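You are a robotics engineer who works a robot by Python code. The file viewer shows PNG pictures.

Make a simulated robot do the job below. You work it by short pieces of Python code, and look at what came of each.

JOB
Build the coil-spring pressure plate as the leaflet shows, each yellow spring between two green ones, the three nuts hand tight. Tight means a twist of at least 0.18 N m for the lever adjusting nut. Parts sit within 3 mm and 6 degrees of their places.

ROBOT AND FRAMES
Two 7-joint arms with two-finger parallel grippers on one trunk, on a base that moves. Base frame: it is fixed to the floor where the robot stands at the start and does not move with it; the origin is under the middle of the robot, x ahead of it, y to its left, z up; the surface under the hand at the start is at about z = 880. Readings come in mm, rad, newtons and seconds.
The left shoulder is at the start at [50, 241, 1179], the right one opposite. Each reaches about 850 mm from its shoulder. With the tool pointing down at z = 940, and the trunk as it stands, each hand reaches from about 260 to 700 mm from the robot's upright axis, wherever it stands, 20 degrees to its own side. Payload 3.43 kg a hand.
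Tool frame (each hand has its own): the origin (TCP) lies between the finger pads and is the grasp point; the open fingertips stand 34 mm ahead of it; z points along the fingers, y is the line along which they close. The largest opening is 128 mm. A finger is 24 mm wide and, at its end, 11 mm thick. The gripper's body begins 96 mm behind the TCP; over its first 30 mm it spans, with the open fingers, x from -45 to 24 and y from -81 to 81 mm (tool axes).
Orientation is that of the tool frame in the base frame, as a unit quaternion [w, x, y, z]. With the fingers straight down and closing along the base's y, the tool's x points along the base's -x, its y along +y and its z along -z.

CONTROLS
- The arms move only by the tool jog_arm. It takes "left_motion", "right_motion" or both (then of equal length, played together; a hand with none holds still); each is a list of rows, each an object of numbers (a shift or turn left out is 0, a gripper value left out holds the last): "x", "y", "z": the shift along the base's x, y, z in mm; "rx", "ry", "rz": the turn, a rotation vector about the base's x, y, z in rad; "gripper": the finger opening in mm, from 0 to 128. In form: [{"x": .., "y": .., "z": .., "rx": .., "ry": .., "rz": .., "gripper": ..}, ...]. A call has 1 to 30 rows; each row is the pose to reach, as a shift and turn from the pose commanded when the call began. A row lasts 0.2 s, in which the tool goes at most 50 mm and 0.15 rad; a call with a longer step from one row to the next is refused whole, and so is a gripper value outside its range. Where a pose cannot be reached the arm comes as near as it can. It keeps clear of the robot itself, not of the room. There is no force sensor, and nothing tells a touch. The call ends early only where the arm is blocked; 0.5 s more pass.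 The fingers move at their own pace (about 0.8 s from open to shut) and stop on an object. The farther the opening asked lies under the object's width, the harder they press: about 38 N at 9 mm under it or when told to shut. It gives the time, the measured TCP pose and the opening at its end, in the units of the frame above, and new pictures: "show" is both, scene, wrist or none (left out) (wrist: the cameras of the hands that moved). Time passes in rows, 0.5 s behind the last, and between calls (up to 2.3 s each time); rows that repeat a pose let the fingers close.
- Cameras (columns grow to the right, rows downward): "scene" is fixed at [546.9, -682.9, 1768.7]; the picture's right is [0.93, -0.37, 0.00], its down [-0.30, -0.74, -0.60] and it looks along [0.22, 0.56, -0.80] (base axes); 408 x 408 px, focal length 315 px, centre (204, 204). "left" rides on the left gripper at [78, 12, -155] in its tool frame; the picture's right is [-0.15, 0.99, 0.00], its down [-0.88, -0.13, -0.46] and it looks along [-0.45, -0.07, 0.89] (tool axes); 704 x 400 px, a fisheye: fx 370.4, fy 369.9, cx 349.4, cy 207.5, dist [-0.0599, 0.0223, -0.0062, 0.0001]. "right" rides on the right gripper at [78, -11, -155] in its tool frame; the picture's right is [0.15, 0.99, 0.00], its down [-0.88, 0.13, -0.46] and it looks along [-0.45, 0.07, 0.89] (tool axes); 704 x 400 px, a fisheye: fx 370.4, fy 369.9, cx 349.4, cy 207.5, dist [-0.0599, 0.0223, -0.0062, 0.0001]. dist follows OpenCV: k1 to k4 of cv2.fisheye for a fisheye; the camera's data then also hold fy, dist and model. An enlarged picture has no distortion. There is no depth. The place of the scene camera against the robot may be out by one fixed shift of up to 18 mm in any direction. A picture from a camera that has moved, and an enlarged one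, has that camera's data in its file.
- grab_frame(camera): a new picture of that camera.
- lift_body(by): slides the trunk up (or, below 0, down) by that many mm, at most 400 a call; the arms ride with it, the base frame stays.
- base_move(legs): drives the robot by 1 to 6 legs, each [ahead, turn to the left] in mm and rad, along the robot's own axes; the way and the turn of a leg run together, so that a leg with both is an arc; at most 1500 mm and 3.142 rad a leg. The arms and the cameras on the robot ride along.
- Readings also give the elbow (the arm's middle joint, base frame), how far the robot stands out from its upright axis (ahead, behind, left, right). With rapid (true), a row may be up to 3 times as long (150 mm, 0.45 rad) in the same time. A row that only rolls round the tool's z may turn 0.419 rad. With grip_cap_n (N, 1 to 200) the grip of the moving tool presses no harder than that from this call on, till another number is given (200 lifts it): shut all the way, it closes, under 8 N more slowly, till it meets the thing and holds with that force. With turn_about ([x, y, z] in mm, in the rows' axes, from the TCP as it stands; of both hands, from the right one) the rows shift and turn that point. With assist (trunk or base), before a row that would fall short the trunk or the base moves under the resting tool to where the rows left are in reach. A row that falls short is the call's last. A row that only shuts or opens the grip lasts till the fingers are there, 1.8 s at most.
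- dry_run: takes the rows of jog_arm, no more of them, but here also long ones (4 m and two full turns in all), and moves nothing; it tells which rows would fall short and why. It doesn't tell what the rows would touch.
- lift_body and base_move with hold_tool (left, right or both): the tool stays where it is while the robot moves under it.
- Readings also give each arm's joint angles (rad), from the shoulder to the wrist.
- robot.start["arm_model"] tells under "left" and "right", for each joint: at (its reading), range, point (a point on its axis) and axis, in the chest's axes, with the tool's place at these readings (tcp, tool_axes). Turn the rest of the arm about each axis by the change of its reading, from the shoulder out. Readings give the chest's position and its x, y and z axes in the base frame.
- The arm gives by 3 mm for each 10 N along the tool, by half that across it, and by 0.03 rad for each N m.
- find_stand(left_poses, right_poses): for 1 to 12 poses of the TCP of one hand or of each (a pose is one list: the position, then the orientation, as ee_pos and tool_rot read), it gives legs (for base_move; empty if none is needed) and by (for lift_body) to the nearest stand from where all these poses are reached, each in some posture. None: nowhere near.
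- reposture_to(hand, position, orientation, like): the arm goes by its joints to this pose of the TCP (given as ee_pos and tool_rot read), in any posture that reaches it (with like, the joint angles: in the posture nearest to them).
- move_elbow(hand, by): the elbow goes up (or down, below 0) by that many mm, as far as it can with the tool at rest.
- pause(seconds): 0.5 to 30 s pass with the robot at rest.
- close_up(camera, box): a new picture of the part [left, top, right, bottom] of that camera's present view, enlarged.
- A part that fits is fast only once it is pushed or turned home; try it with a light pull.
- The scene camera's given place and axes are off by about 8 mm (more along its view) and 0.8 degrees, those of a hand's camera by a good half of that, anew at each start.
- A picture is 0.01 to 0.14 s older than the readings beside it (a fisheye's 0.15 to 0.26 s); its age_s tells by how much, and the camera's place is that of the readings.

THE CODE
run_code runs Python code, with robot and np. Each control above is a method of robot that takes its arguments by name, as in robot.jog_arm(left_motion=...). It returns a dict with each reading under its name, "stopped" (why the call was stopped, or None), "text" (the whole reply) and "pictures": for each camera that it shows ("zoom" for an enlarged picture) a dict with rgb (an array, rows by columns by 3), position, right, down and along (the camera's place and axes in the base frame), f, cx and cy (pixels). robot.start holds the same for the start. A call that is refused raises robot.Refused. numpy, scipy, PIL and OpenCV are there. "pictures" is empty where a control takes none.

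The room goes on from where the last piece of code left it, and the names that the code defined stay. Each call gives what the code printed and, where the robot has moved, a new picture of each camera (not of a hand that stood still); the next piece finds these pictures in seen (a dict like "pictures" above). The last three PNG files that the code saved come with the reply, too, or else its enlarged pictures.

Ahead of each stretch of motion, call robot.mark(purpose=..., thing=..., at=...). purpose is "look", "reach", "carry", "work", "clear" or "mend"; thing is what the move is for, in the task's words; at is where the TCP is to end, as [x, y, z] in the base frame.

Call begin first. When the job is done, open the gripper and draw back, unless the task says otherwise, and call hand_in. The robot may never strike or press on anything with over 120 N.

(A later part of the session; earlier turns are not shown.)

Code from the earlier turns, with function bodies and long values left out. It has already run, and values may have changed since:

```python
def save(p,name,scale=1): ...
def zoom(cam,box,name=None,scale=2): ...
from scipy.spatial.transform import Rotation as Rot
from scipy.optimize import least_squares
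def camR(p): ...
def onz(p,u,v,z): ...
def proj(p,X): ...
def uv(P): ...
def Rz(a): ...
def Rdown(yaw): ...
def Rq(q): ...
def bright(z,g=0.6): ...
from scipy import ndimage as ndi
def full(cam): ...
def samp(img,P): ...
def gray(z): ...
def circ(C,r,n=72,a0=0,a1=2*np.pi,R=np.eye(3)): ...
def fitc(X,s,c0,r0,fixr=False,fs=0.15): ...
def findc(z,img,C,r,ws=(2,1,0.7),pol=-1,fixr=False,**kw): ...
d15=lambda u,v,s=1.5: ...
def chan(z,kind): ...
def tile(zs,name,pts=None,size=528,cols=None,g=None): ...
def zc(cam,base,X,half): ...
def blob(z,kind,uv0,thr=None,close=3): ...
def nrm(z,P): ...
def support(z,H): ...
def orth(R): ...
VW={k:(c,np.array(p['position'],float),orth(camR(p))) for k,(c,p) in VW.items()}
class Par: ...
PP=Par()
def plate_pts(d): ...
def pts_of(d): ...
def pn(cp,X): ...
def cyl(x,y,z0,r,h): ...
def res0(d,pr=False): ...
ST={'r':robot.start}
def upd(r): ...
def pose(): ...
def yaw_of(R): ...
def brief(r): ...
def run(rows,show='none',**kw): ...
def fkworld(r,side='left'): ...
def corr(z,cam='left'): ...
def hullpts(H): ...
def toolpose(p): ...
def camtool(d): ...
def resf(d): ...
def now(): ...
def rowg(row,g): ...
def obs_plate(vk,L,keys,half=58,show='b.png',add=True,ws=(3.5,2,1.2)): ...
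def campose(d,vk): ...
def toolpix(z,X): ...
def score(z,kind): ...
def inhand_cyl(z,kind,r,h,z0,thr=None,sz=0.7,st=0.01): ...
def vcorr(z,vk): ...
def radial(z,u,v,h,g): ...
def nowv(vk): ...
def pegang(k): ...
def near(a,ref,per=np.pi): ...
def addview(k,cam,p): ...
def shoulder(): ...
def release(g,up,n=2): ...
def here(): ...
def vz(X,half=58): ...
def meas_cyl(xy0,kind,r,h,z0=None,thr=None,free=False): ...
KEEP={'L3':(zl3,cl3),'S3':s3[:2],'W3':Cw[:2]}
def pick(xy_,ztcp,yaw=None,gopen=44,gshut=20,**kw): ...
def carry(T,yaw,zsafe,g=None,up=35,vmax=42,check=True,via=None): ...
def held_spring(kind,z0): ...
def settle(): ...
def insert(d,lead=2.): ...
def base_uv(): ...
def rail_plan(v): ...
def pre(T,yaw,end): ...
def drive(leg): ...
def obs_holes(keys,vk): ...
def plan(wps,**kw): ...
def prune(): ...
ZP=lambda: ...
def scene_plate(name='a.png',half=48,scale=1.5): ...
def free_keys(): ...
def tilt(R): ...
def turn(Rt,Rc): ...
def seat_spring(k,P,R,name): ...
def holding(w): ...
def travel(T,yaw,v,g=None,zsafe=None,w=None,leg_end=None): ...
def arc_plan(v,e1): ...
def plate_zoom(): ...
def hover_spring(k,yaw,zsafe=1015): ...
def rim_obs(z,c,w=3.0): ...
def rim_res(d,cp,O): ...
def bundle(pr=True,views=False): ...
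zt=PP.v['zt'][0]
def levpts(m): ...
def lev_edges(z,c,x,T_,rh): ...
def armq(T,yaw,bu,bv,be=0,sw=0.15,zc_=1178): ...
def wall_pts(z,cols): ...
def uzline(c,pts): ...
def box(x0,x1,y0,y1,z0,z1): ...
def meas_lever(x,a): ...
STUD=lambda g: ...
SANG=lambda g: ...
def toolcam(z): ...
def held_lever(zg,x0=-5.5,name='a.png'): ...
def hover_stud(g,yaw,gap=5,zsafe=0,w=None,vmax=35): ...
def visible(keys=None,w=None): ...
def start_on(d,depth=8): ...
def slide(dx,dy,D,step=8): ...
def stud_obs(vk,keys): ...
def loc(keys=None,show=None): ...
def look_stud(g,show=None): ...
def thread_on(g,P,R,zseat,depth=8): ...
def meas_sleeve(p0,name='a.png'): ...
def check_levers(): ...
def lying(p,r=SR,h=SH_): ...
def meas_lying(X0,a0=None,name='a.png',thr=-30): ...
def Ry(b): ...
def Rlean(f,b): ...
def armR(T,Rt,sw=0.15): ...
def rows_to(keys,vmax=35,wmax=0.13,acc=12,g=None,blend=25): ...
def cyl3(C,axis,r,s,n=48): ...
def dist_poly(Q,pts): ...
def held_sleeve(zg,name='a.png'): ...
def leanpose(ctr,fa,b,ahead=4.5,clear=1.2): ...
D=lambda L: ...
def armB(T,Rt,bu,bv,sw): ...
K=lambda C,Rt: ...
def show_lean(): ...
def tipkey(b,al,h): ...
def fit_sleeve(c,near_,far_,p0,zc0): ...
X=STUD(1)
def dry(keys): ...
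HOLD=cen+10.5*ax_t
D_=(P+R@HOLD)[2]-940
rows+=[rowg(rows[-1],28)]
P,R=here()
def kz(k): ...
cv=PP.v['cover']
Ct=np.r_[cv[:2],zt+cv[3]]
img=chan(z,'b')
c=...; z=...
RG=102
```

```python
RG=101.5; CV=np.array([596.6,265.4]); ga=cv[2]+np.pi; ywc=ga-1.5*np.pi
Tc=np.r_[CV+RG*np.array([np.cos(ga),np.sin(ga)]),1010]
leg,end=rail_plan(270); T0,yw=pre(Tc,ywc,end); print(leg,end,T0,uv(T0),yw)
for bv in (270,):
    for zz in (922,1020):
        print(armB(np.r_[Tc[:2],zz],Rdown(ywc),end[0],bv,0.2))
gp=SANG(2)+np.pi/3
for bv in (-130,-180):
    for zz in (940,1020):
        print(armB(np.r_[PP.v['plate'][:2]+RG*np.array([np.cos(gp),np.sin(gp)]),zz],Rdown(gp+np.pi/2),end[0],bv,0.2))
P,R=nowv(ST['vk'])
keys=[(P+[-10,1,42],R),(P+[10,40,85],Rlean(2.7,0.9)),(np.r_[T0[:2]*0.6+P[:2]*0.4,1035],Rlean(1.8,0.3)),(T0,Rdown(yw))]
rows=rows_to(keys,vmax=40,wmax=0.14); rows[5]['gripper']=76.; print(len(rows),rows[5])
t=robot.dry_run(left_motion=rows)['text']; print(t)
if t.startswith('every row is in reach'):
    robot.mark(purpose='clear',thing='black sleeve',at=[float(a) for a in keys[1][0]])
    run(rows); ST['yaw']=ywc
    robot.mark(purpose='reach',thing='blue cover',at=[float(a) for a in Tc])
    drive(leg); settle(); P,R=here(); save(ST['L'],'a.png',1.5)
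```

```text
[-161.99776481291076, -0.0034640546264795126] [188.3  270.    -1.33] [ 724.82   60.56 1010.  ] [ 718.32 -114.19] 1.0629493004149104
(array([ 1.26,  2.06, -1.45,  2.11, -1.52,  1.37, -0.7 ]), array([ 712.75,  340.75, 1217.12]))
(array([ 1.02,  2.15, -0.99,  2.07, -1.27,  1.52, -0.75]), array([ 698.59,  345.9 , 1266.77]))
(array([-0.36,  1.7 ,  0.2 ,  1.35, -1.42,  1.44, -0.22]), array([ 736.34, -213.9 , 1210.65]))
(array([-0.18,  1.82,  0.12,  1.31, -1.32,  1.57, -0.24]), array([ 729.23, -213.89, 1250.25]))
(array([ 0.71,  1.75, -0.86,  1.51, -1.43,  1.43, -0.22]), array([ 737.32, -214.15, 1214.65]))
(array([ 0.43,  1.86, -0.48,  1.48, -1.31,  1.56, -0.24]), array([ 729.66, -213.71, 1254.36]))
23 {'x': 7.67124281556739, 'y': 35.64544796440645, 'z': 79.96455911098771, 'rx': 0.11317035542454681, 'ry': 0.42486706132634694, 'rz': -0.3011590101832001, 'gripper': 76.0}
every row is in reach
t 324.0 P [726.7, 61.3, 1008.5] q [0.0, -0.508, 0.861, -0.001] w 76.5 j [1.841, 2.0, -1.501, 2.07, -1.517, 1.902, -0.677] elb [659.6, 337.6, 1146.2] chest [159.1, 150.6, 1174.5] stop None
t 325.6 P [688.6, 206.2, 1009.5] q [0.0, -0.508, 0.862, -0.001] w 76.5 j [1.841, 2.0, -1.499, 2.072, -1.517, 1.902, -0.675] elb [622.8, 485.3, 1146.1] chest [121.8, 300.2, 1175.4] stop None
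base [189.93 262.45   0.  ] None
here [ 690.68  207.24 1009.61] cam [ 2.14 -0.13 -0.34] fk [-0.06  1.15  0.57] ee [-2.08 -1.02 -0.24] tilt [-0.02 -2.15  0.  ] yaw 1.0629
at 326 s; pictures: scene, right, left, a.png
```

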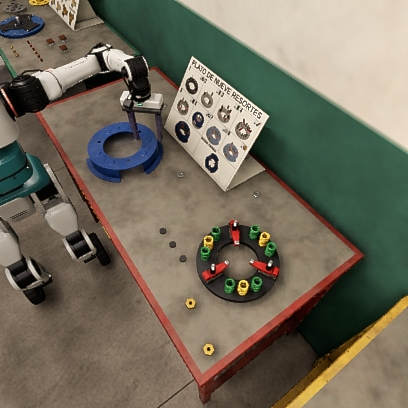

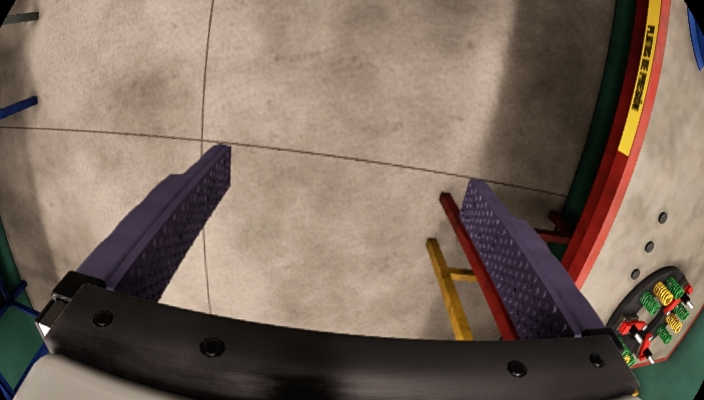

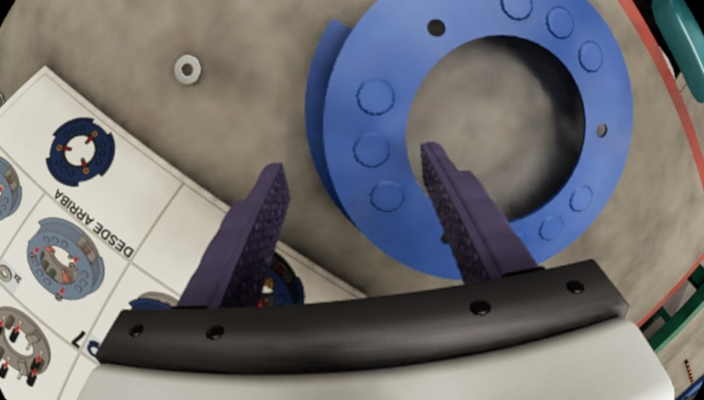

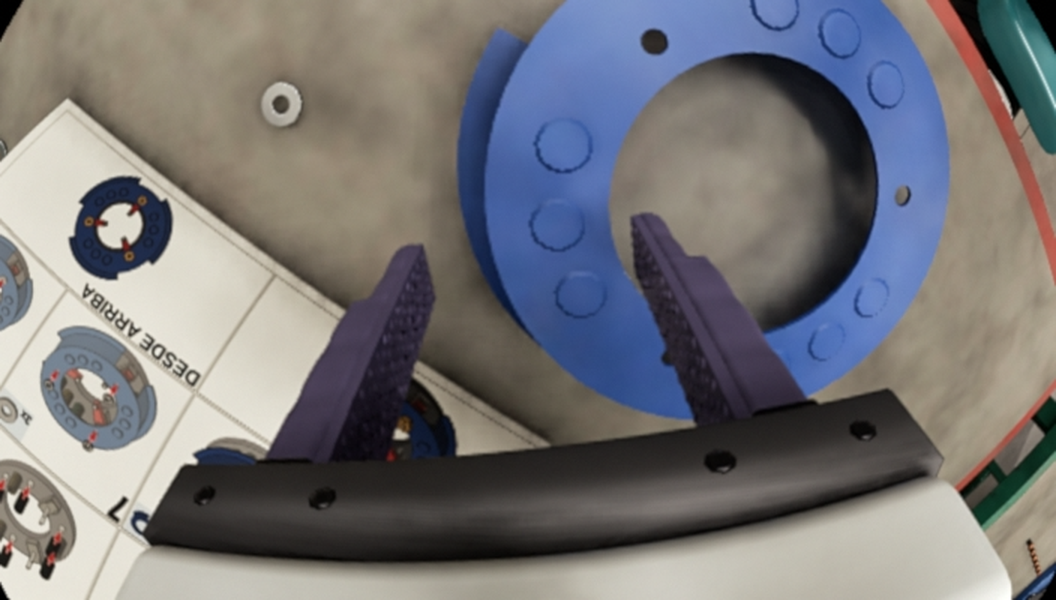

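```python
CG=dict(ri=73.3,ro=129.7,rh=5.9,Rh=92.0)
def cedge(z,c,C,Rc,kind,w,n):
    """edge pixels of one of the cover's circles; kind: 'i','o',0,1,2"""
    if kind=='i': c0=np.zeros(3); r=CG['ri']; sg=-1
    elif kind=='o': c0=np.zeros(3); r=CG['ro']; sg=1
    else: a=kind*2*np.pi/3; c0=CG['Rh']*np.array([np.cos(a),np.sin(a),0]); r=CG['rh']; sg=-1
    a=np.linspace(0,2*np.pi,n,endpoint=False); rs=np.maximum(r+sg*np.linspace(-w-1,w+1,81),0.2)
    Xl=c0+np.stack([np.cos(a)[:,None]*rs,np.sin(a)[:,None]*rs,0*a[:,None]*rs],-1); Xw=C+Xl@Rc.T
    Q=proj(c,Xw.reshape(-1,3)).reshape(n,-1,2); front=((Xw[:,40]-c['position'])@c['along'])>10
    img=ndi.gaussian_filter(z['rgb'].astype(float),(0.8,0.8,0)); H,W=img.shape[:2]; out=[]
    ok=front&(Q.min((1,2))>2)&(Q[...,0].max(1)<W-3)&(Q[...,1].max(1)<H-3)
    if not ok.any(): return np.zeros((0,2))
    Q=Q[ok]; I=np.stack([samp(img[...,k],Q) for k in range(3)],-1)
    for q,i in zip(Q,I):
        ref=i[:8].mean(0); s=ref.sum()+10
        if (ref[2]-ref[0])/s<0.13 or ref[1]<ref[0]*1.12 or ref[2]<45: continue
        dd=np.linalg.norm(i-ref,axis=1)/s; g=np.linalg.norm(np.gradient(ndi.gaussian_filter1d(i,1.5,axis=0),axis=0),axis=1)/s
        if dd.max()<0.07: continue
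        pk=[k for k in range(8,73) if g[k]>=g[k-1] and g[k]>g[k+1] and g[k]>0.45*g[8:73].max()]
        if not pk: continue
        k=pk[0]; den=g[k-1]-2*g[k]+g[k+1]; t=0.5*(g[k-1]-g[k+1])/den if den<0 else 0
        out.append(q[k]+(q[k+1]-q[k])*t)
    return np.array(out).reshape(-1,2)
def cres(c,Q,C,Rc,kind,G=None):
    G=G or CG
    if len(Q)==0: return np.zeros(0)
    D=np.c_[(Q[:,0]-c['cx'])/c['f'],(Q[:,1]-c['cy'])/c.get('fy',c['f']),np.ones(len(Q))]@camR(c).T
    o=Rc.T@(np.array(c['position'])-C); D=D@Rc; Xl=o-D*(o[2]/D[:,2:])
    if kind in('i','o'): return np.hypot(Xl[:,0],Xl[:,1])-G['r'+kind]
    a=kind*2*np.pi/3; return np.hypot(Xl[:,0]-G['Rh']*np.cos(a),Xl[:,1]-G['Rh']*np.sin(a))-G['rh']
def cover_views(cam,base,fix,C,Rc,hb=30):
    Q=proj(fix(base),circ(C,140,R=Rc)); H,W=base['rgb'].shape[:2]; l,t=np.maximum(Q.min(0),0); r_,b=np.minimum(Q.max(0),[W,300 if cam!='scene' else H])
    V=[]
    if cam=='scene': z=zoom(cam,[l,t,r_,b]); V.append((z,fix(z),['i','o']))
    else:
        m=(l+r_)/2
        for bx in ([l,t,m+10,b],[m-10,t,r_,b]): z=zoom(cam,bx); V.append((z,fix(z),['i','o']))
    for k in range(3):
        Xh=C+Rc@(CG['Rh']*np.array([np.cos(k*2*np.pi/3),np.sin(k*2*np.pi/3),0])); u,v=proj(fix(base),Xh)[0]
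        if cam=='scene': z=zc(cam,fix(base),Xh,20)
        elif -40<v<290 and u<700: z=zc(cam,fix(base),Xh,58) if v>25 else zoom(cam,[max(u-110,0),0,min(u+110,704),20])
        else: continue
        V.append((z,fix(z),[k]))
    return V
def fit_cover(V,C,Rc,ws=(5,2.5,1.2),geo=False,prior=None,name=None):
    for w in ws:
        E=[(c,k,cedge(z,c,C,Rc,k,w if k in('i','o') else min(w,3.5),160 if k in('i','o') else 40),i) for i,(z,c,ks) in enumerate(V) for k in ks]
        def f(p):
            C2=C+p[:3]; R2=Rot.from_rotvec(p[3:6]*1e-3).as_matrix()@Rc; G=dict(CG)
            if geo: G['ri']+=p[6]; G['ro']+=p[7]; G['rh']+=p[8]
            return np.concatenate([cres(c,Q,C2,R2,k,G) for c,k,Q,i in E]+([prior(C2,R2)] if prior else []))
        o=least_squares(f,np.zeros(9 if geo else 6),loss='cauchy',f_scale=max(0.12,w*0.12)); p=o.x
        C=C+p[:3]; Rc=Rot.from_rotvec(p[3:6]*1e-3).as_matrix()@Rc
        if geo: CG['ri']+=p[6]; CG['ro']+=p[7]; CG['rh']+=p[8]
    print('cover',C,'ang',round(np.arctan2(Rc[1,0],Rc[0,0]),4),'n',Rc[:,2]*1e3,[(k,len(Q),round(float(np.median(np.abs(cres(c,Q,C,Rc,k)))),2) if len(Q) else None) for c,k,Q,i in E])
    if name: tile([v[0] for v in V],name,[np.concatenate([Q for c,k,Q,j in E if j==i]) for i in range(len(V))],size=480,cols=3,g=0.7)
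    return C,Rc
fixL=lambda z:vcorr(z,ST['vk']); fixS=lambda z:corr(z,'scene')
C_=np.r_[CV,zt+47.25]; Rc_=Rz(cv[2])
V=cover_views('left',ST['L'],fixL,C_,Rc_)
C_,Rc_=fit_cover(V,C_,Rc_,prior=lambda C,R:np.r_[(C[2]-zt-47.25)*0.1,R[:2,2]*20],name='a.png')
C_,Rc_=fit_cover(V,C_,Rc_,ws=(1.5,1.0),geo=True,name='a.png'); print(CG)
Sx=full('scene'); VS=cover_views('scene',Sx,fixS,C_,Rc_); Cs_,Rcs_=fit_cover(VS,C_,Rc_,name='b.png')
```

```text
cover [597.11 264.71 929.69] ang 2.6282 n [  -1.73   -1.54 1000.  ] [('i', 81, 0.27), ('o', 60, 0.08), ('i', 105, 0.28), ('o', 89, 0.1), (0, 40, 0.13), (1, 40, 0.3), (2, 18, 0.1)]
cover [597.16 265.15 929.29] ang 2.629 n [  -0.12    1.31 1000.  ] [('i', 81, 0.04), ('o', 60, 0.05), ('i', 104, 0.06), ('o', 90, 0.05), (0, 40, 0.05), (1, 40, 0.06), (2, 18, 0.14)]
{'ri': np.float64(73.81294948887263), 'ro': np.float64(129.8942643252706), 'rh': np.float64(6.075414814904763), 'Rh': 92.0}
cover [597.52 266.16 929.68] ang 2.6305 n [  -1.1     0.38 1000.  ] [('i', 148, 0.11), ('o', 153, 0.11), (0, 40, 0.08), (1, 40, 0.1), (2, 30, 0.07)]
at 326 s; pictures: a.png, b.png
```

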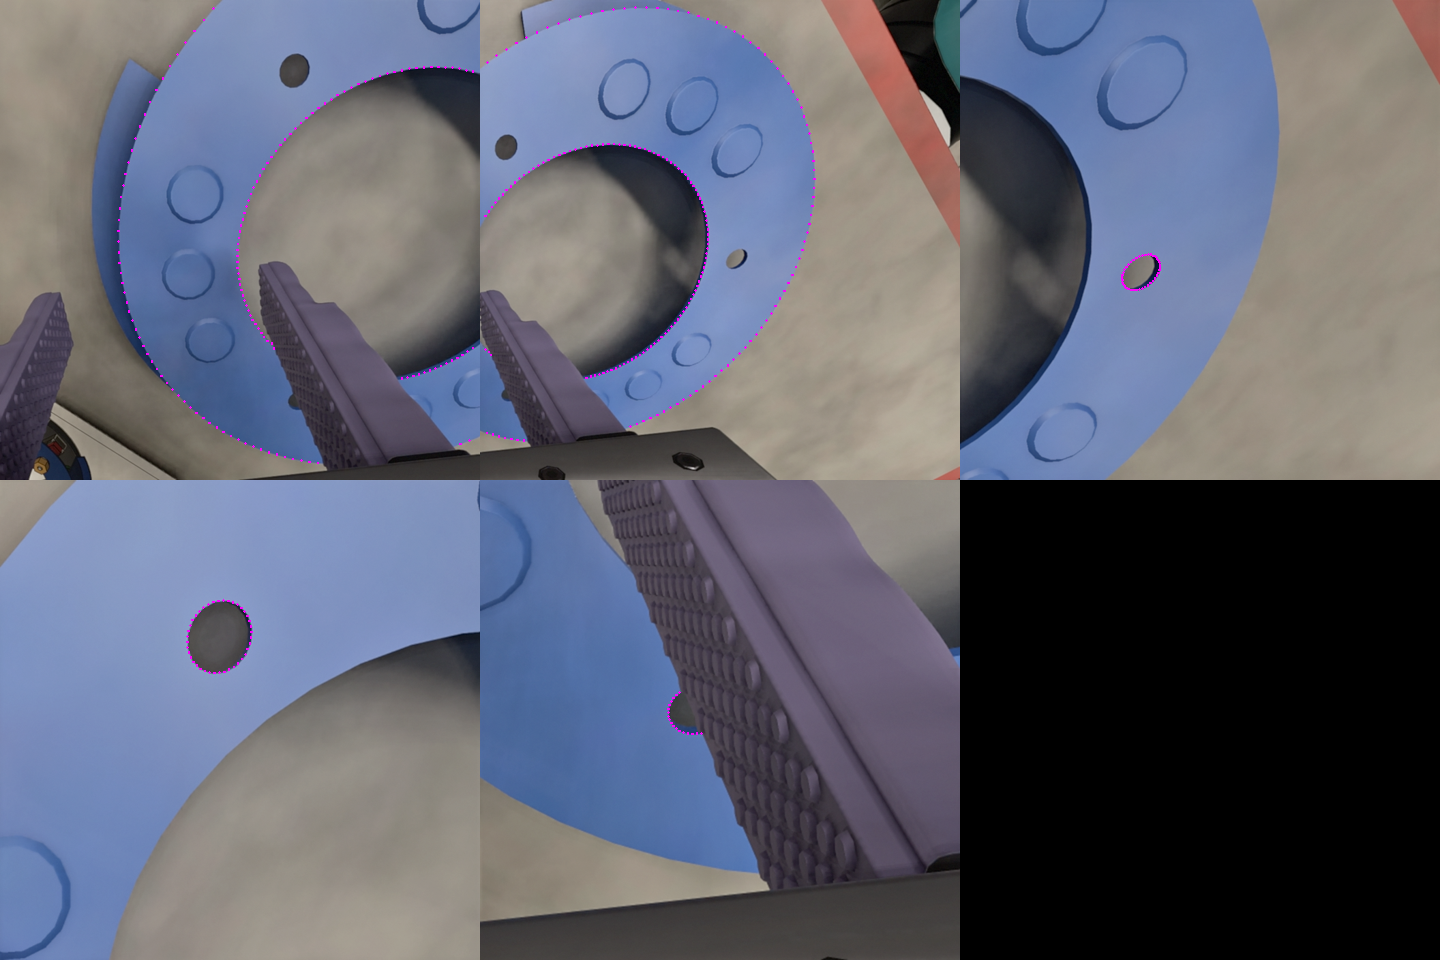

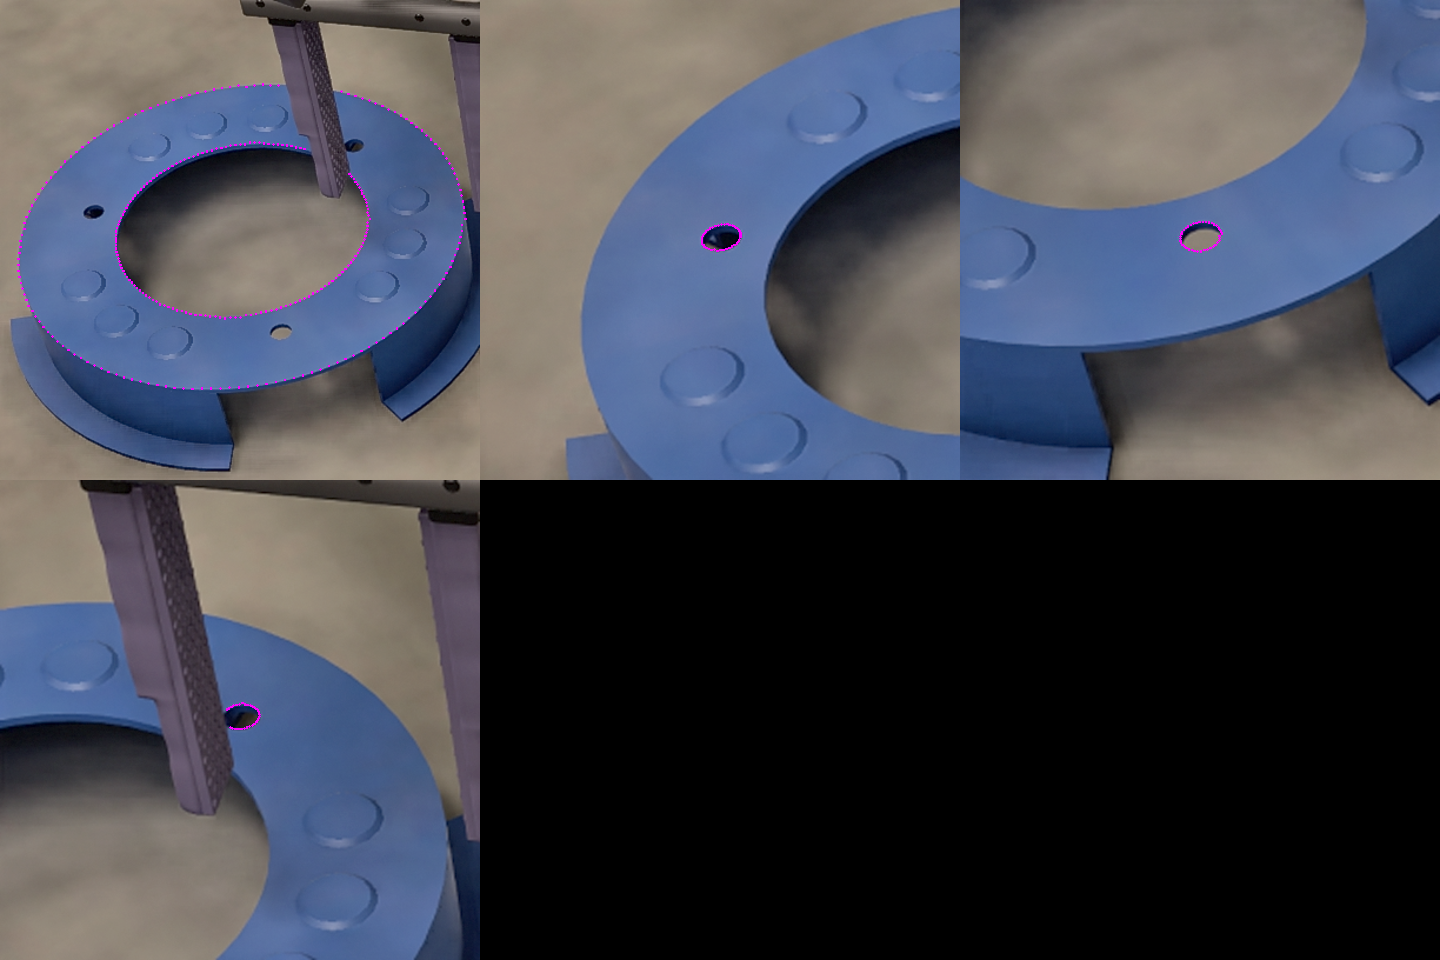

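```python
ga=np.arctan2(Rc_[1,0],Rc_[0,0])+np.pi; ywc=ga-1.5*np.pi
T=np.r_[C_[:2]+RG*np.array([np.cos(ga),np.sin(ga)]),zt+42]
P,R=nowv(ST['vk']); print(T-P)
robot.mark(purpose='reach',thing='blue cover',at=[float(a) for a in T])
rows=rows_to([(np.r_[T[:2],978],Rdown(ywc)),(T,Rdown(ywc))],vmax=28,acc=10,blend=12)
run(rows); settle(); P,R=here()
V=cover_views('left',ST['L'],fixL,C_,Rc_); C2,R2=fit_cover(V,C_,Rc_,name='a.png')
print('cover in tool',R.T@(C2-P), 'want',Rdown(ywc).T@(C_-T))
```

```text
[ -5.07   8.13 -85.09]
t 327.6 P [685.1, 216.7, 923.3] q [0.0, -0.508, 0.862, 0.0] w 76.5 j [1.588, 2.079, -1.618, 2.126, -1.595, 1.548, -0.703] elb [610.1, 507.5, 1167.0] chest [120.2, 299.5, 1169.1] stop None
here [685.38 216.5  923.53] cam [ 1.29 -0.11  0.6 ] fk [-0.92  0.19 -0.94] ee [-0.38 -0.08  0.34] tilt [ 0.39 -0.81  0.  ] yaw 1.0635
cover [596.39 265.3  929.05] ang 2.6294 n [   1.14    2.84 1000.  ] [('i', 57, 0.05), ('o', 33, 0.06), ('i', 128, 0.12), ('o', 113, 0.08), (0, 40, 0.15), (1, 40, 0.05)]
cover in tool [  0.57 101.49  -5.57] want [  0.   101.5   -4.78]
at 328 s; pictures: scene, left, a.png
```

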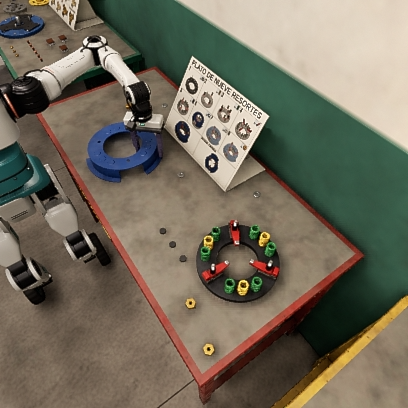

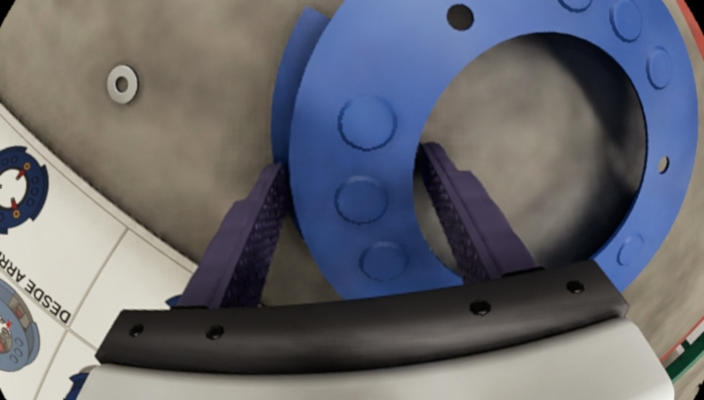

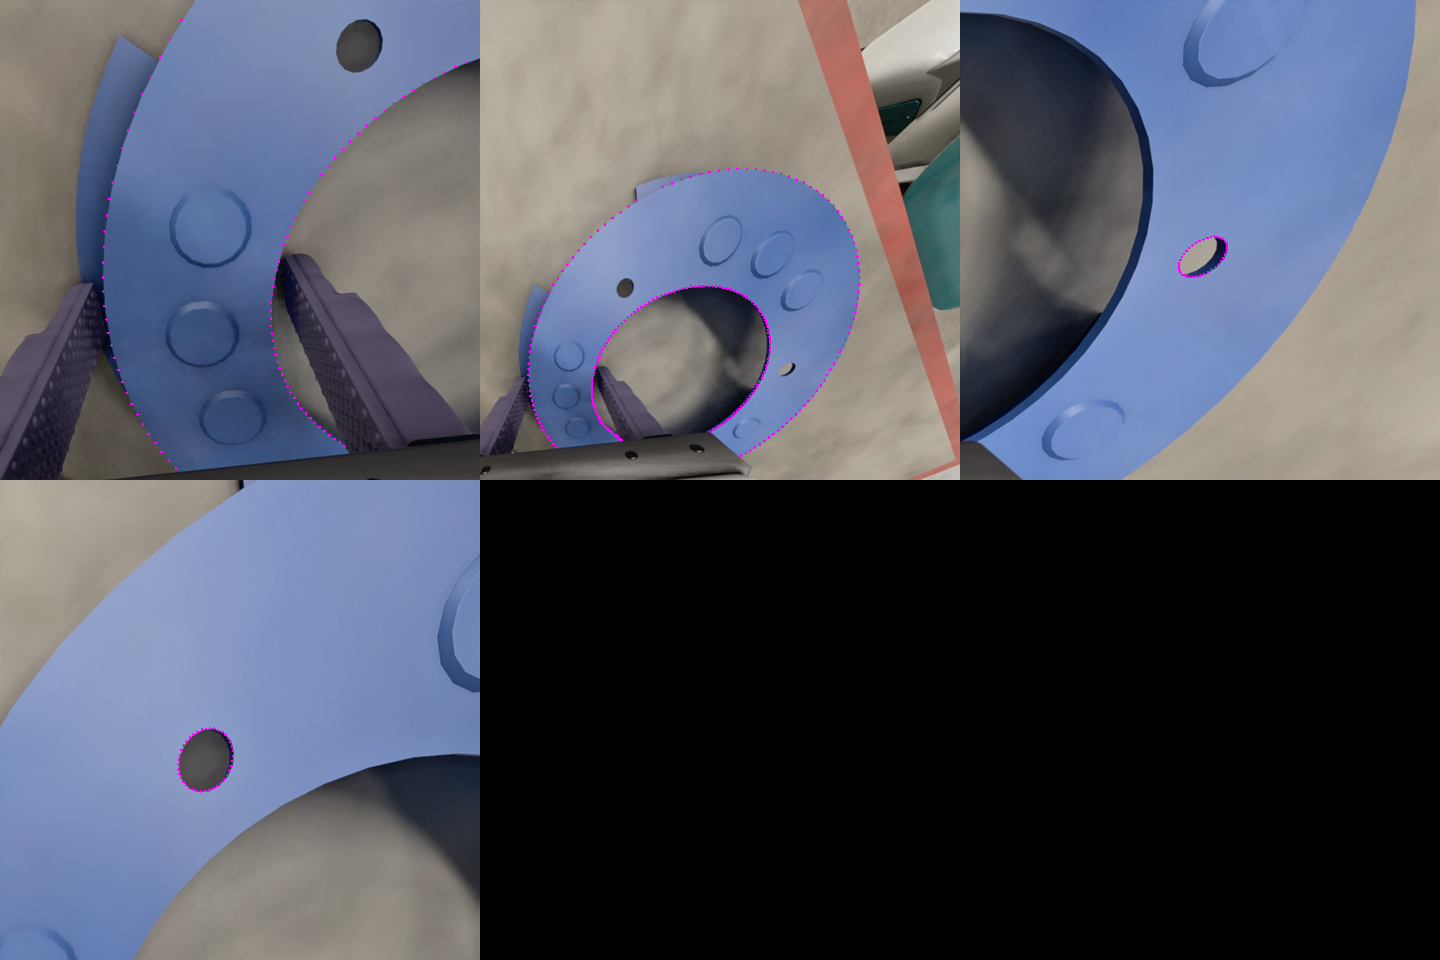

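```python
robot.mark(purpose='carry',thing='blue cover',at=[float(a) for a in P+[0,0,25]])
rows=[dict(gripper=40.),dict(z=1.),dict(z=4.),dict(z=10.),dict(z=17.),dict(z=22.),dict(z=25.)]
run(rows); settle(); P,R=here()
V=cover_views('left',ST['L'],fixL,C_+[0,0,20],Rc_); C2,R2=fit_cover(V,C_+[0,0,20],Rc_,ws=(9,5,2.5,1.2),name='a.png')
CT=R.T@(C2-P); RT=R.T@R2; print('cover in tool',CT,RT[:,2]*1e3)
Sx=full('scene'); VS=cover_views('scene',Sx,fixS,C2,R2); Cs_,Rcs_=fit_cover(VS,C2,R2)
save(bright(VS[0][0],0.7),'b.png',2)
```

```text
t 330.6 P [684.4, 215.4, 951.7] q [-0.001, -0.504, 0.863, 0.0] w 58.0 j [1.588, 2.075, -1.524, 2.126, -1.543, 1.628, -0.707] elb [606.8, 507.3, 1169.4] chest [120.0, 299.5, 1169.4] stop None
here [685.41 216.48 951.08] cam [1.17 1.11 0.91] fk [-1.06 -0.65 -0.7 ] ee [-0.11 -0.46 -0.21] tilt [ 0.06 -0.48  0.  ] yaw 1.0562
cover [597.85 266.11 928.95] ang 2.6233 n [   0.96    2.31 1000.  ] [('i', 63, 0.06), ('o', 40, 0.09), ('i', 136, 0.15), ('o', 121, 0.12), (0, 40, 0.17), (1, 40, 0.06)]
cover in tool [ -0.1  100.65  22.09] [   -2.77    -0.09 -1000.  ]
cover [598.62 266.52 929.56] ang 2.6256 n [  -1.63   -0.2  1000.  ] [('i', 146, 0.13), ('o', 122, 0.11), (0, 40, 0.08), (1, 40, 0.11), (2, 26, 0.21)]
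at 331 s; pictures: scene, left, a.png, b.png
```

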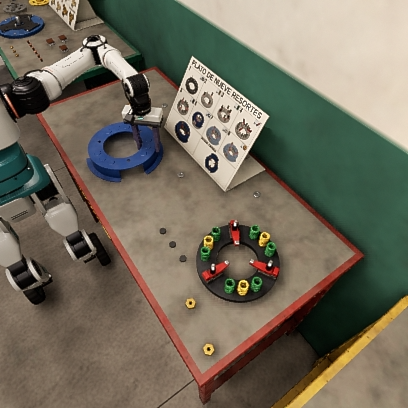

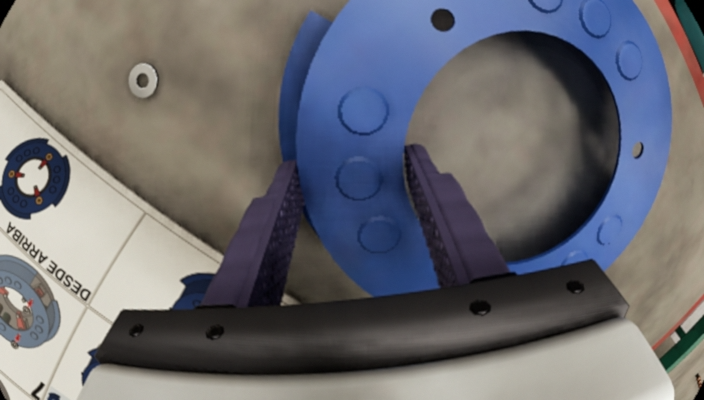

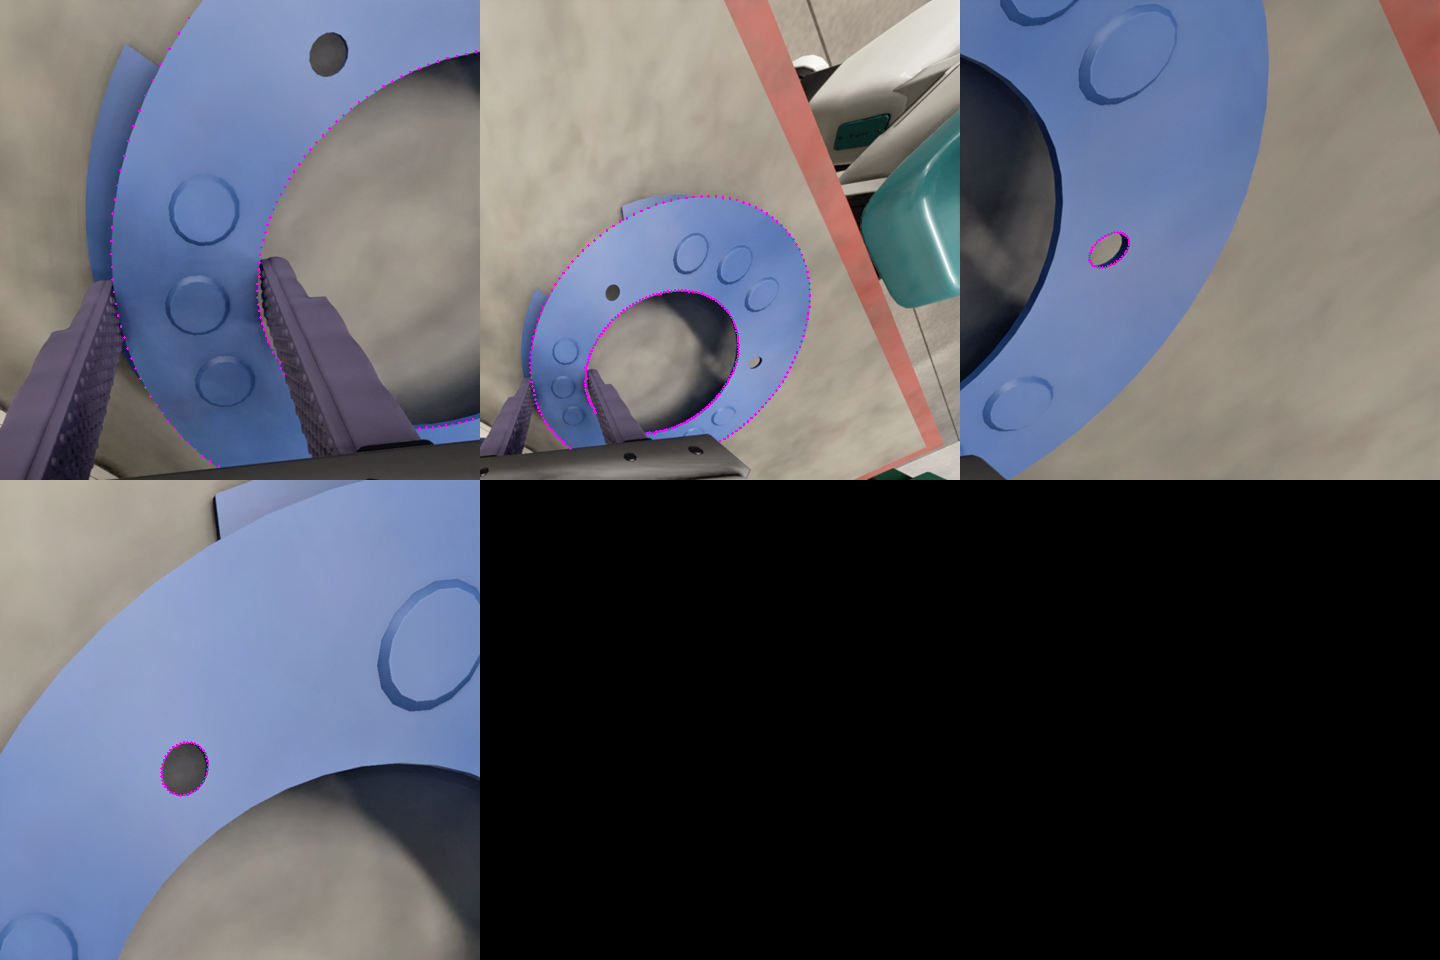

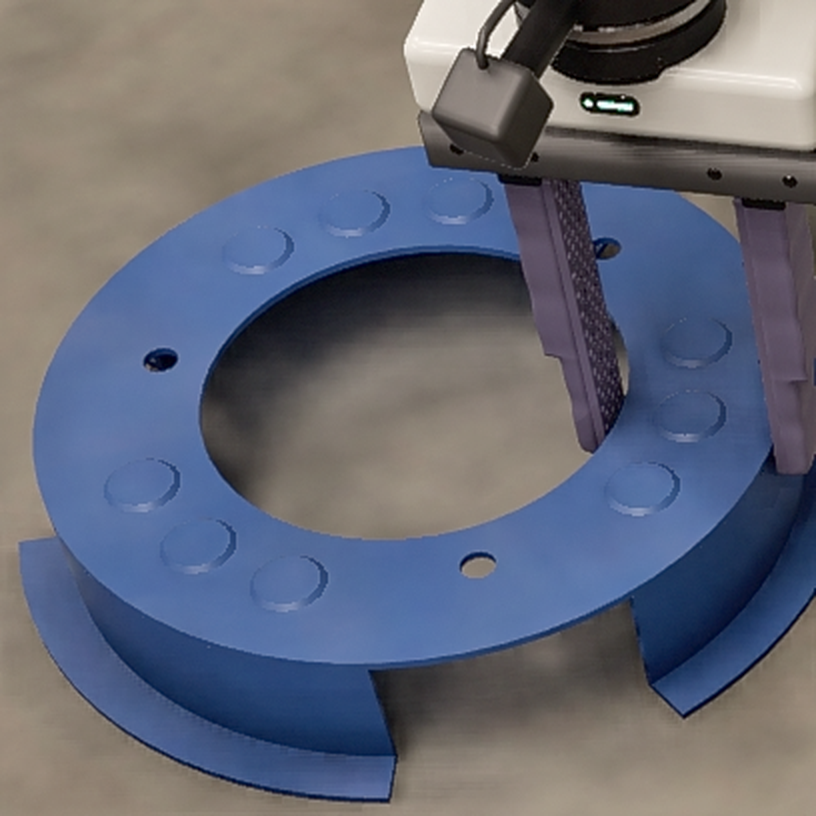

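```python
C_,Rc_=C2,R2
ga=np.arctan2(Rc_[1,0],Rc_[0,0])+np.pi; ywc=ga-1.5*np.pi
T=np.r_[C_[:2]+RG*np.array([np.cos(ga),np.sin(ga)]),zt+43]; d=T-P; print(d)
robot.mark(purpose='mend',thing='blue cover',at=[float(a) for a in T])
rows=[dict(gripper=70.)]+slide(d[0],d[1],-d[2],step=12); rows+=[rowg(rows[-1],0)]
run(rows); r=settle(); brief(r); P,R=here(); P_a=P
V=cover_views('left',ST['L'],fixL,C_,Rc_); C2,R2=fit_cover(V,C_,Rc_); print('cover in tool',R.T@(C2-P),(R.T@R2)[:,2]*1e3)
robot.mark(purpose='carry',thing='blue cover',at=[float(a) for a in P+[0,0,12]])
run([dict(z=2.),dict(z=7.),dict(z=12.)])
for i in range(2):
    P,R=here(); V=cover_views('left',ST['L'],fixL,C2,R2); C3,R3=fit_cover(V,C2+[0,0,4],R2,ws=(9,5,2.5,1.2),name='a.png'); print('cover in tool',R.T@(C3-P),(R.T@R3)[:,2]*1e3)
    if i==0: brief(settle())
```

```text
[  0.61  -0.66 -25.57]
t 333.8 P [685.7, 216.1, 923.3] q [-0.001, -0.504, 0.863, 0.0] w 58.1 j [1.564, 2.075, -1.593, 2.121, -1.581, 1.545, -0.712] elb [609.4, 507.5, 1168.9] chest [120.9, 300.2, 1166.4] stop None
t 334.3 P [685.7, 216.1, 923.3] q [-0.001, -0.504, 0.863, 0.0] w 58.1 j [1.564, 2.075, -1.593, 2.122, -1.581, 1.545, -0.712] elb [609.4, 507.5, 1168.9] chest [120.9, 300.2, 1166.4] stop None
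here [686.01 216.33 923.87] cam [0.5  0.5  1.23] fk [-0.2  -0.09 -0.73] ee [-0.3  -0.41 -0.5 ] tilt [ 1.21  0.84 -0.  ] yaw 1.0572
cover [598.19 265.7  929.1 ] ang 2.6248 n [   0.33    2.21 1000.  ] [('i', 49, 0.07), ('o', 33, 0.07), ('i', 118, 0.14), ('o', 113, 0.09), (0, 40, 0.15), (1, 40, 0.05)]
cover in tool [  0.14 100.75  -5.1 ] [  -2.73    2.12 -999.99]
t 335.3 P [687.4, 214.5, 931.0] q [0.007, -0.503, 0.864, -0.014] w 57.9 j [1.566, 2.089, -1.566, 2.147, -1.592, 1.548, -0.703] elb [604.0, 509.2, 1165.1] chest [120.8, 299.1, 1168.0] stop None
here [687.55 214.36 931.7 ] cam [1.43 0.78 0.18] fk [-1.27 -0.74  0.46] ee [-0.15 -0.04 -0.63] tilt [-14.42 -25.63   0.  ] yaw 1.056
cover [599.73 263.9  933.92] ang 2.6235 n [-24.93  17.27 999.54] [('i', 50, 0.07), ('o', 33, 0.09), ('i', 118, 0.12), ('o', 113, 0.09), (0, 40, 0.14), (1, 40, 0.05)]
cover in tool [  0.12 100.72  -5.18] [   -2.83     0.8  -1000.  ]
t 335.8 P [687.5, 214.4, 930.9] q [0.007, -0.503, 0.864, -0.014] w 57.9 j [1.566, 2.089, -1.566, 2.147, -1.592, 1.548, -0.703] elb [604.0, 509.2, 1165.1] chest [121.0, 299.1, 1168.1] stop None
here [687.65 214.27 931.63] cam [1.37 0.71 0.14] fk [-1.22 -0.66  0.52] ee [-0.15 -0.05 -0.66] tilt [-14.16 -25.19   0.  ] yaw 1.056
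cover [599.83 263.81 933.91] ang 2.6233 n [-24.81  17.05 999.55] [('i', 50, 0.06), ('o', 33, 0.1), ('i', 118, 0.12), ('o', 113, 0.09), (0, 40, 0.16), (1, 40, 0.05)]
cover in tool [  0.12 100.72  -5.19] [   -2.7     1.1 -1000. ]
at 336 s; pictures: scene, left, a.png
```

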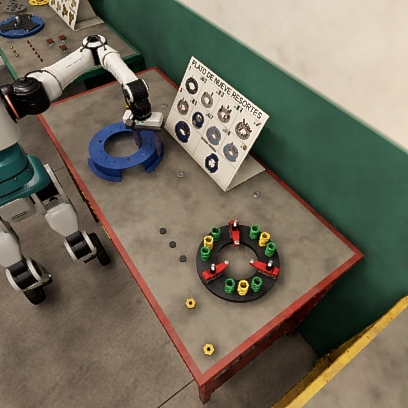

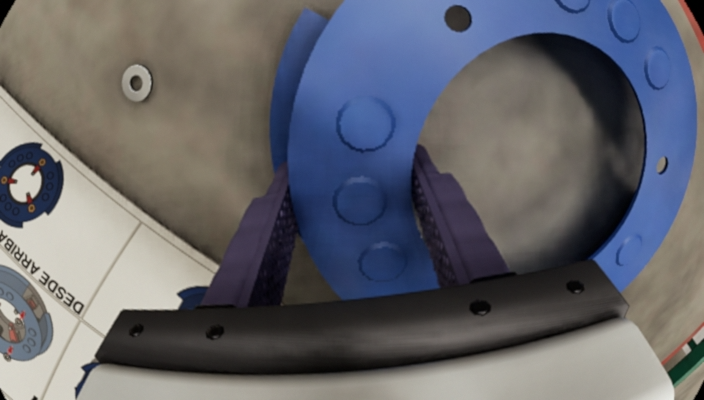

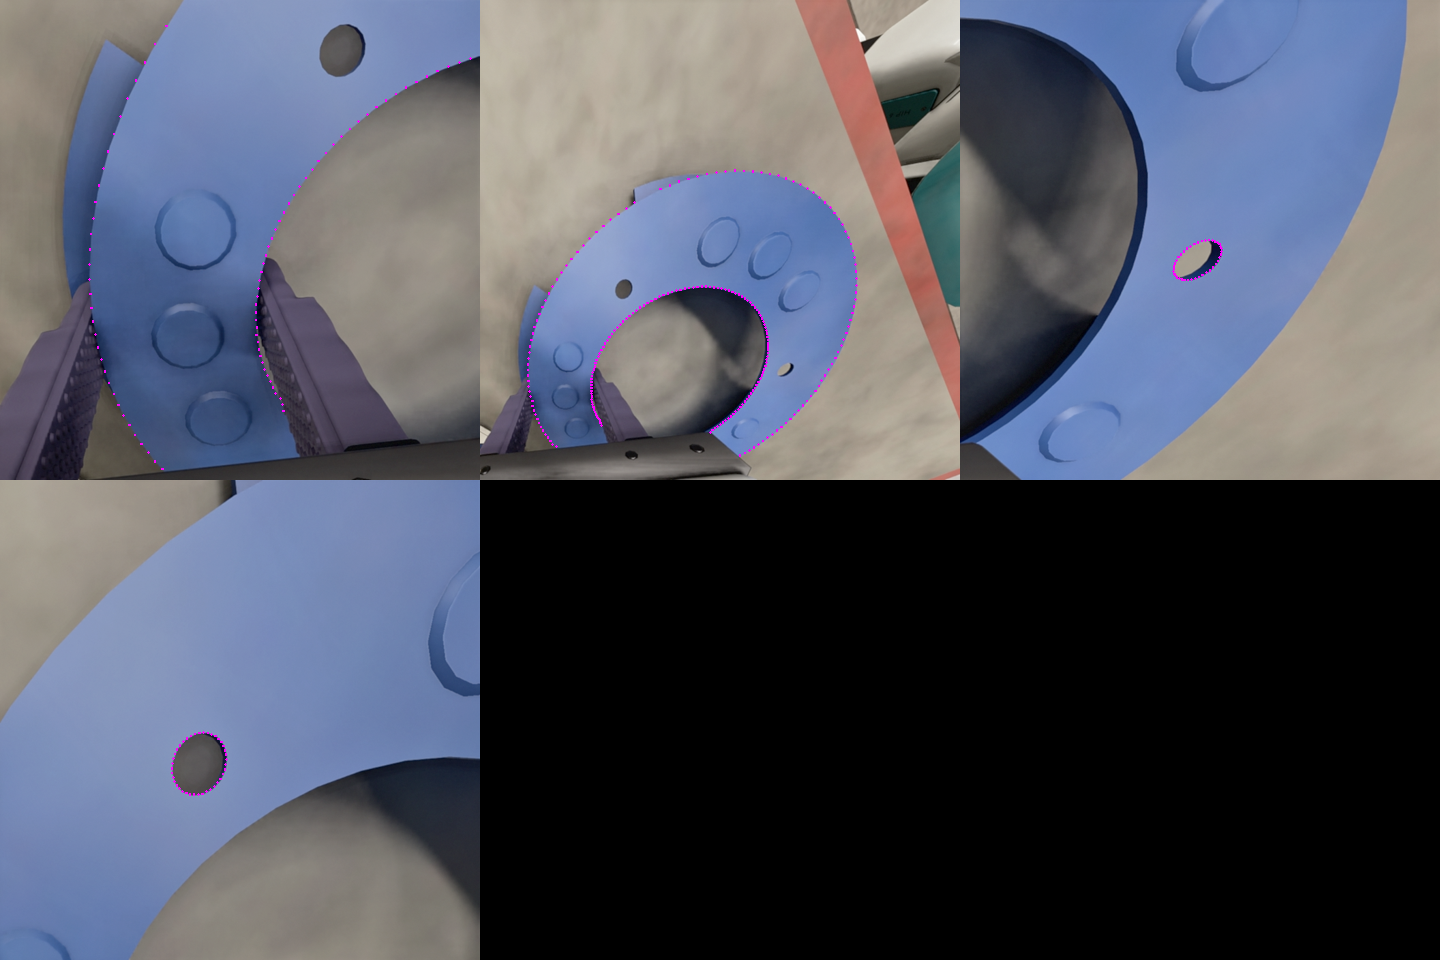

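```python
CT=R.T@(C3-P); RT=R.T@R3
def ckey(C,a,Rc=None):
    Rt=(Rz(a) if Rc is None else Rc)@RT.T; return (np.array(C)-Rt@CT,Rt)
def held_cover(name=None,ws=(3,1.2)):
    global CT,RT
    P,R=nowv(ST['vk']); V=cover_views('left',ST['L'],fixL,P+R@CT,R@RT); C,Rc=fit_cover(V,P+R@CT,R@RT,ws=ws,name=name)
    print('in-hand change',R.T@(C-P)-CT,Rot.from_matrix(R.T@Rc@RT.T).as_rotvec()*1e3); CT=R.T@(C-P); RT=R.T@Rc; return C,Rc
a0=np.arctan2(R3[1,0],R3[0,0])
keys=[ckey(np.r_[C3[:2],C3[2]+25],a0),ckey(np.r_[C3[:2],1030],a0)]
rows=rows_to(keys,vmax=20,acc=6); print(len(rows),rows[-1])
robot.mark(purpose='carry',thing='blue cover',at=[float(a) for a in keys[-1][0]])
run(rows); holding(58); settle(); P,R=here(); C3,R3=held_cover('a.png')
```

```text
8 {'x': -0.09206354456591725, 'y': 0.06787473057056559, 'z': 93.07103016320309, 'rx': 0.017055080472177877, 'ry': 0.02481757474019555, 'rz': 3.7823794502274965e-05}
t 337.8 P [685.2, 215.2, 1029.7] q [-0.008, -0.505, 0.863, 0.014] w 0.3 j [1.412, 2.033, -1.152, 2.046, -1.353, 1.803, -0.705] elb [615.1, 493.9, 1199.8] chest [120.2, 299.1, 1170.9] stop None
Traceback (most recent call last):
  File "code130", line 13, in <module>
    run(rows); holding(58); settle(); P,R=here(); C3,R3=held_cover('a.png')
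               ~~~~~~~^^^^
  File "code48", line 4, in holding
    ww=ST['r']['left_width']; assert abs(ww-w)<1.6, 'part lost: width %s'%ww
                                     ^^^^^^^^^^^^^
AssertionError: part lost: width 0.3
at 338 s; pictures: scene, left
```

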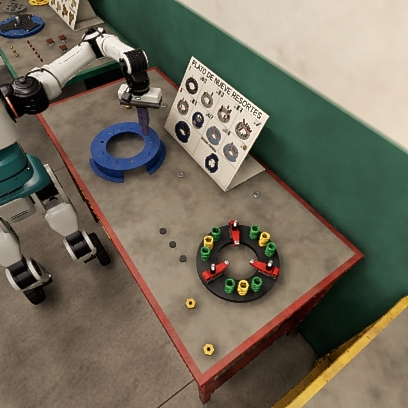

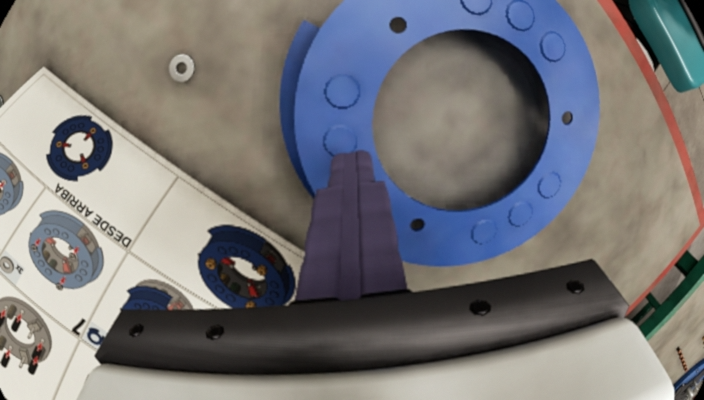

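```python
settle(); P,R=here()
Sx=full('scene'); Cg=np.r_[607,264,zt+47.1]
VS=cover_views('scene',Sx,fixS,Cg,Rc_); Cs_,Rcs_=fit_cover(VS,Cg,Rc_,ws=(12,8,5,2.5,1.2))
V=cover_views('left',ST['L'],fixL,Cs_,Rcs_); C_,Rc_=fit_cover(V,Cs_,Rcs_,name='a.png')
print(uv(C_))
```

```text
here [ 685.64  214.56 1029.65] cam [1.53 0.38 0.21] fk [-1.1  -0.64 -0.22] ee [-0.44  0.26  0.01] tilt [15.14 25.07 -0.01] yaw 1.0585
cover [607.71 261.21 929.51] ang 2.6282 n [  -1.69   -0.11 1000.  ] [('i', 160, 0.12), ('o', 149, 0.1), (0, 40, 0.07), (1, 40, 0.09), (2, 15, 0.2)]
cover [606.69 259.98 930.18] ang 2.6292 n [  -0.11    1.71 1000.  ] [('i', 105, 0.05), ('o', 53, 0.06), ('i', 130, 0.05), ('o', 85, 0.06), (0, 40, 0.03), (1, 40, 0.08), (2, 40, 0.07)]
[651.21 107.66]
at 338 s; pictures: scene, a.png
```

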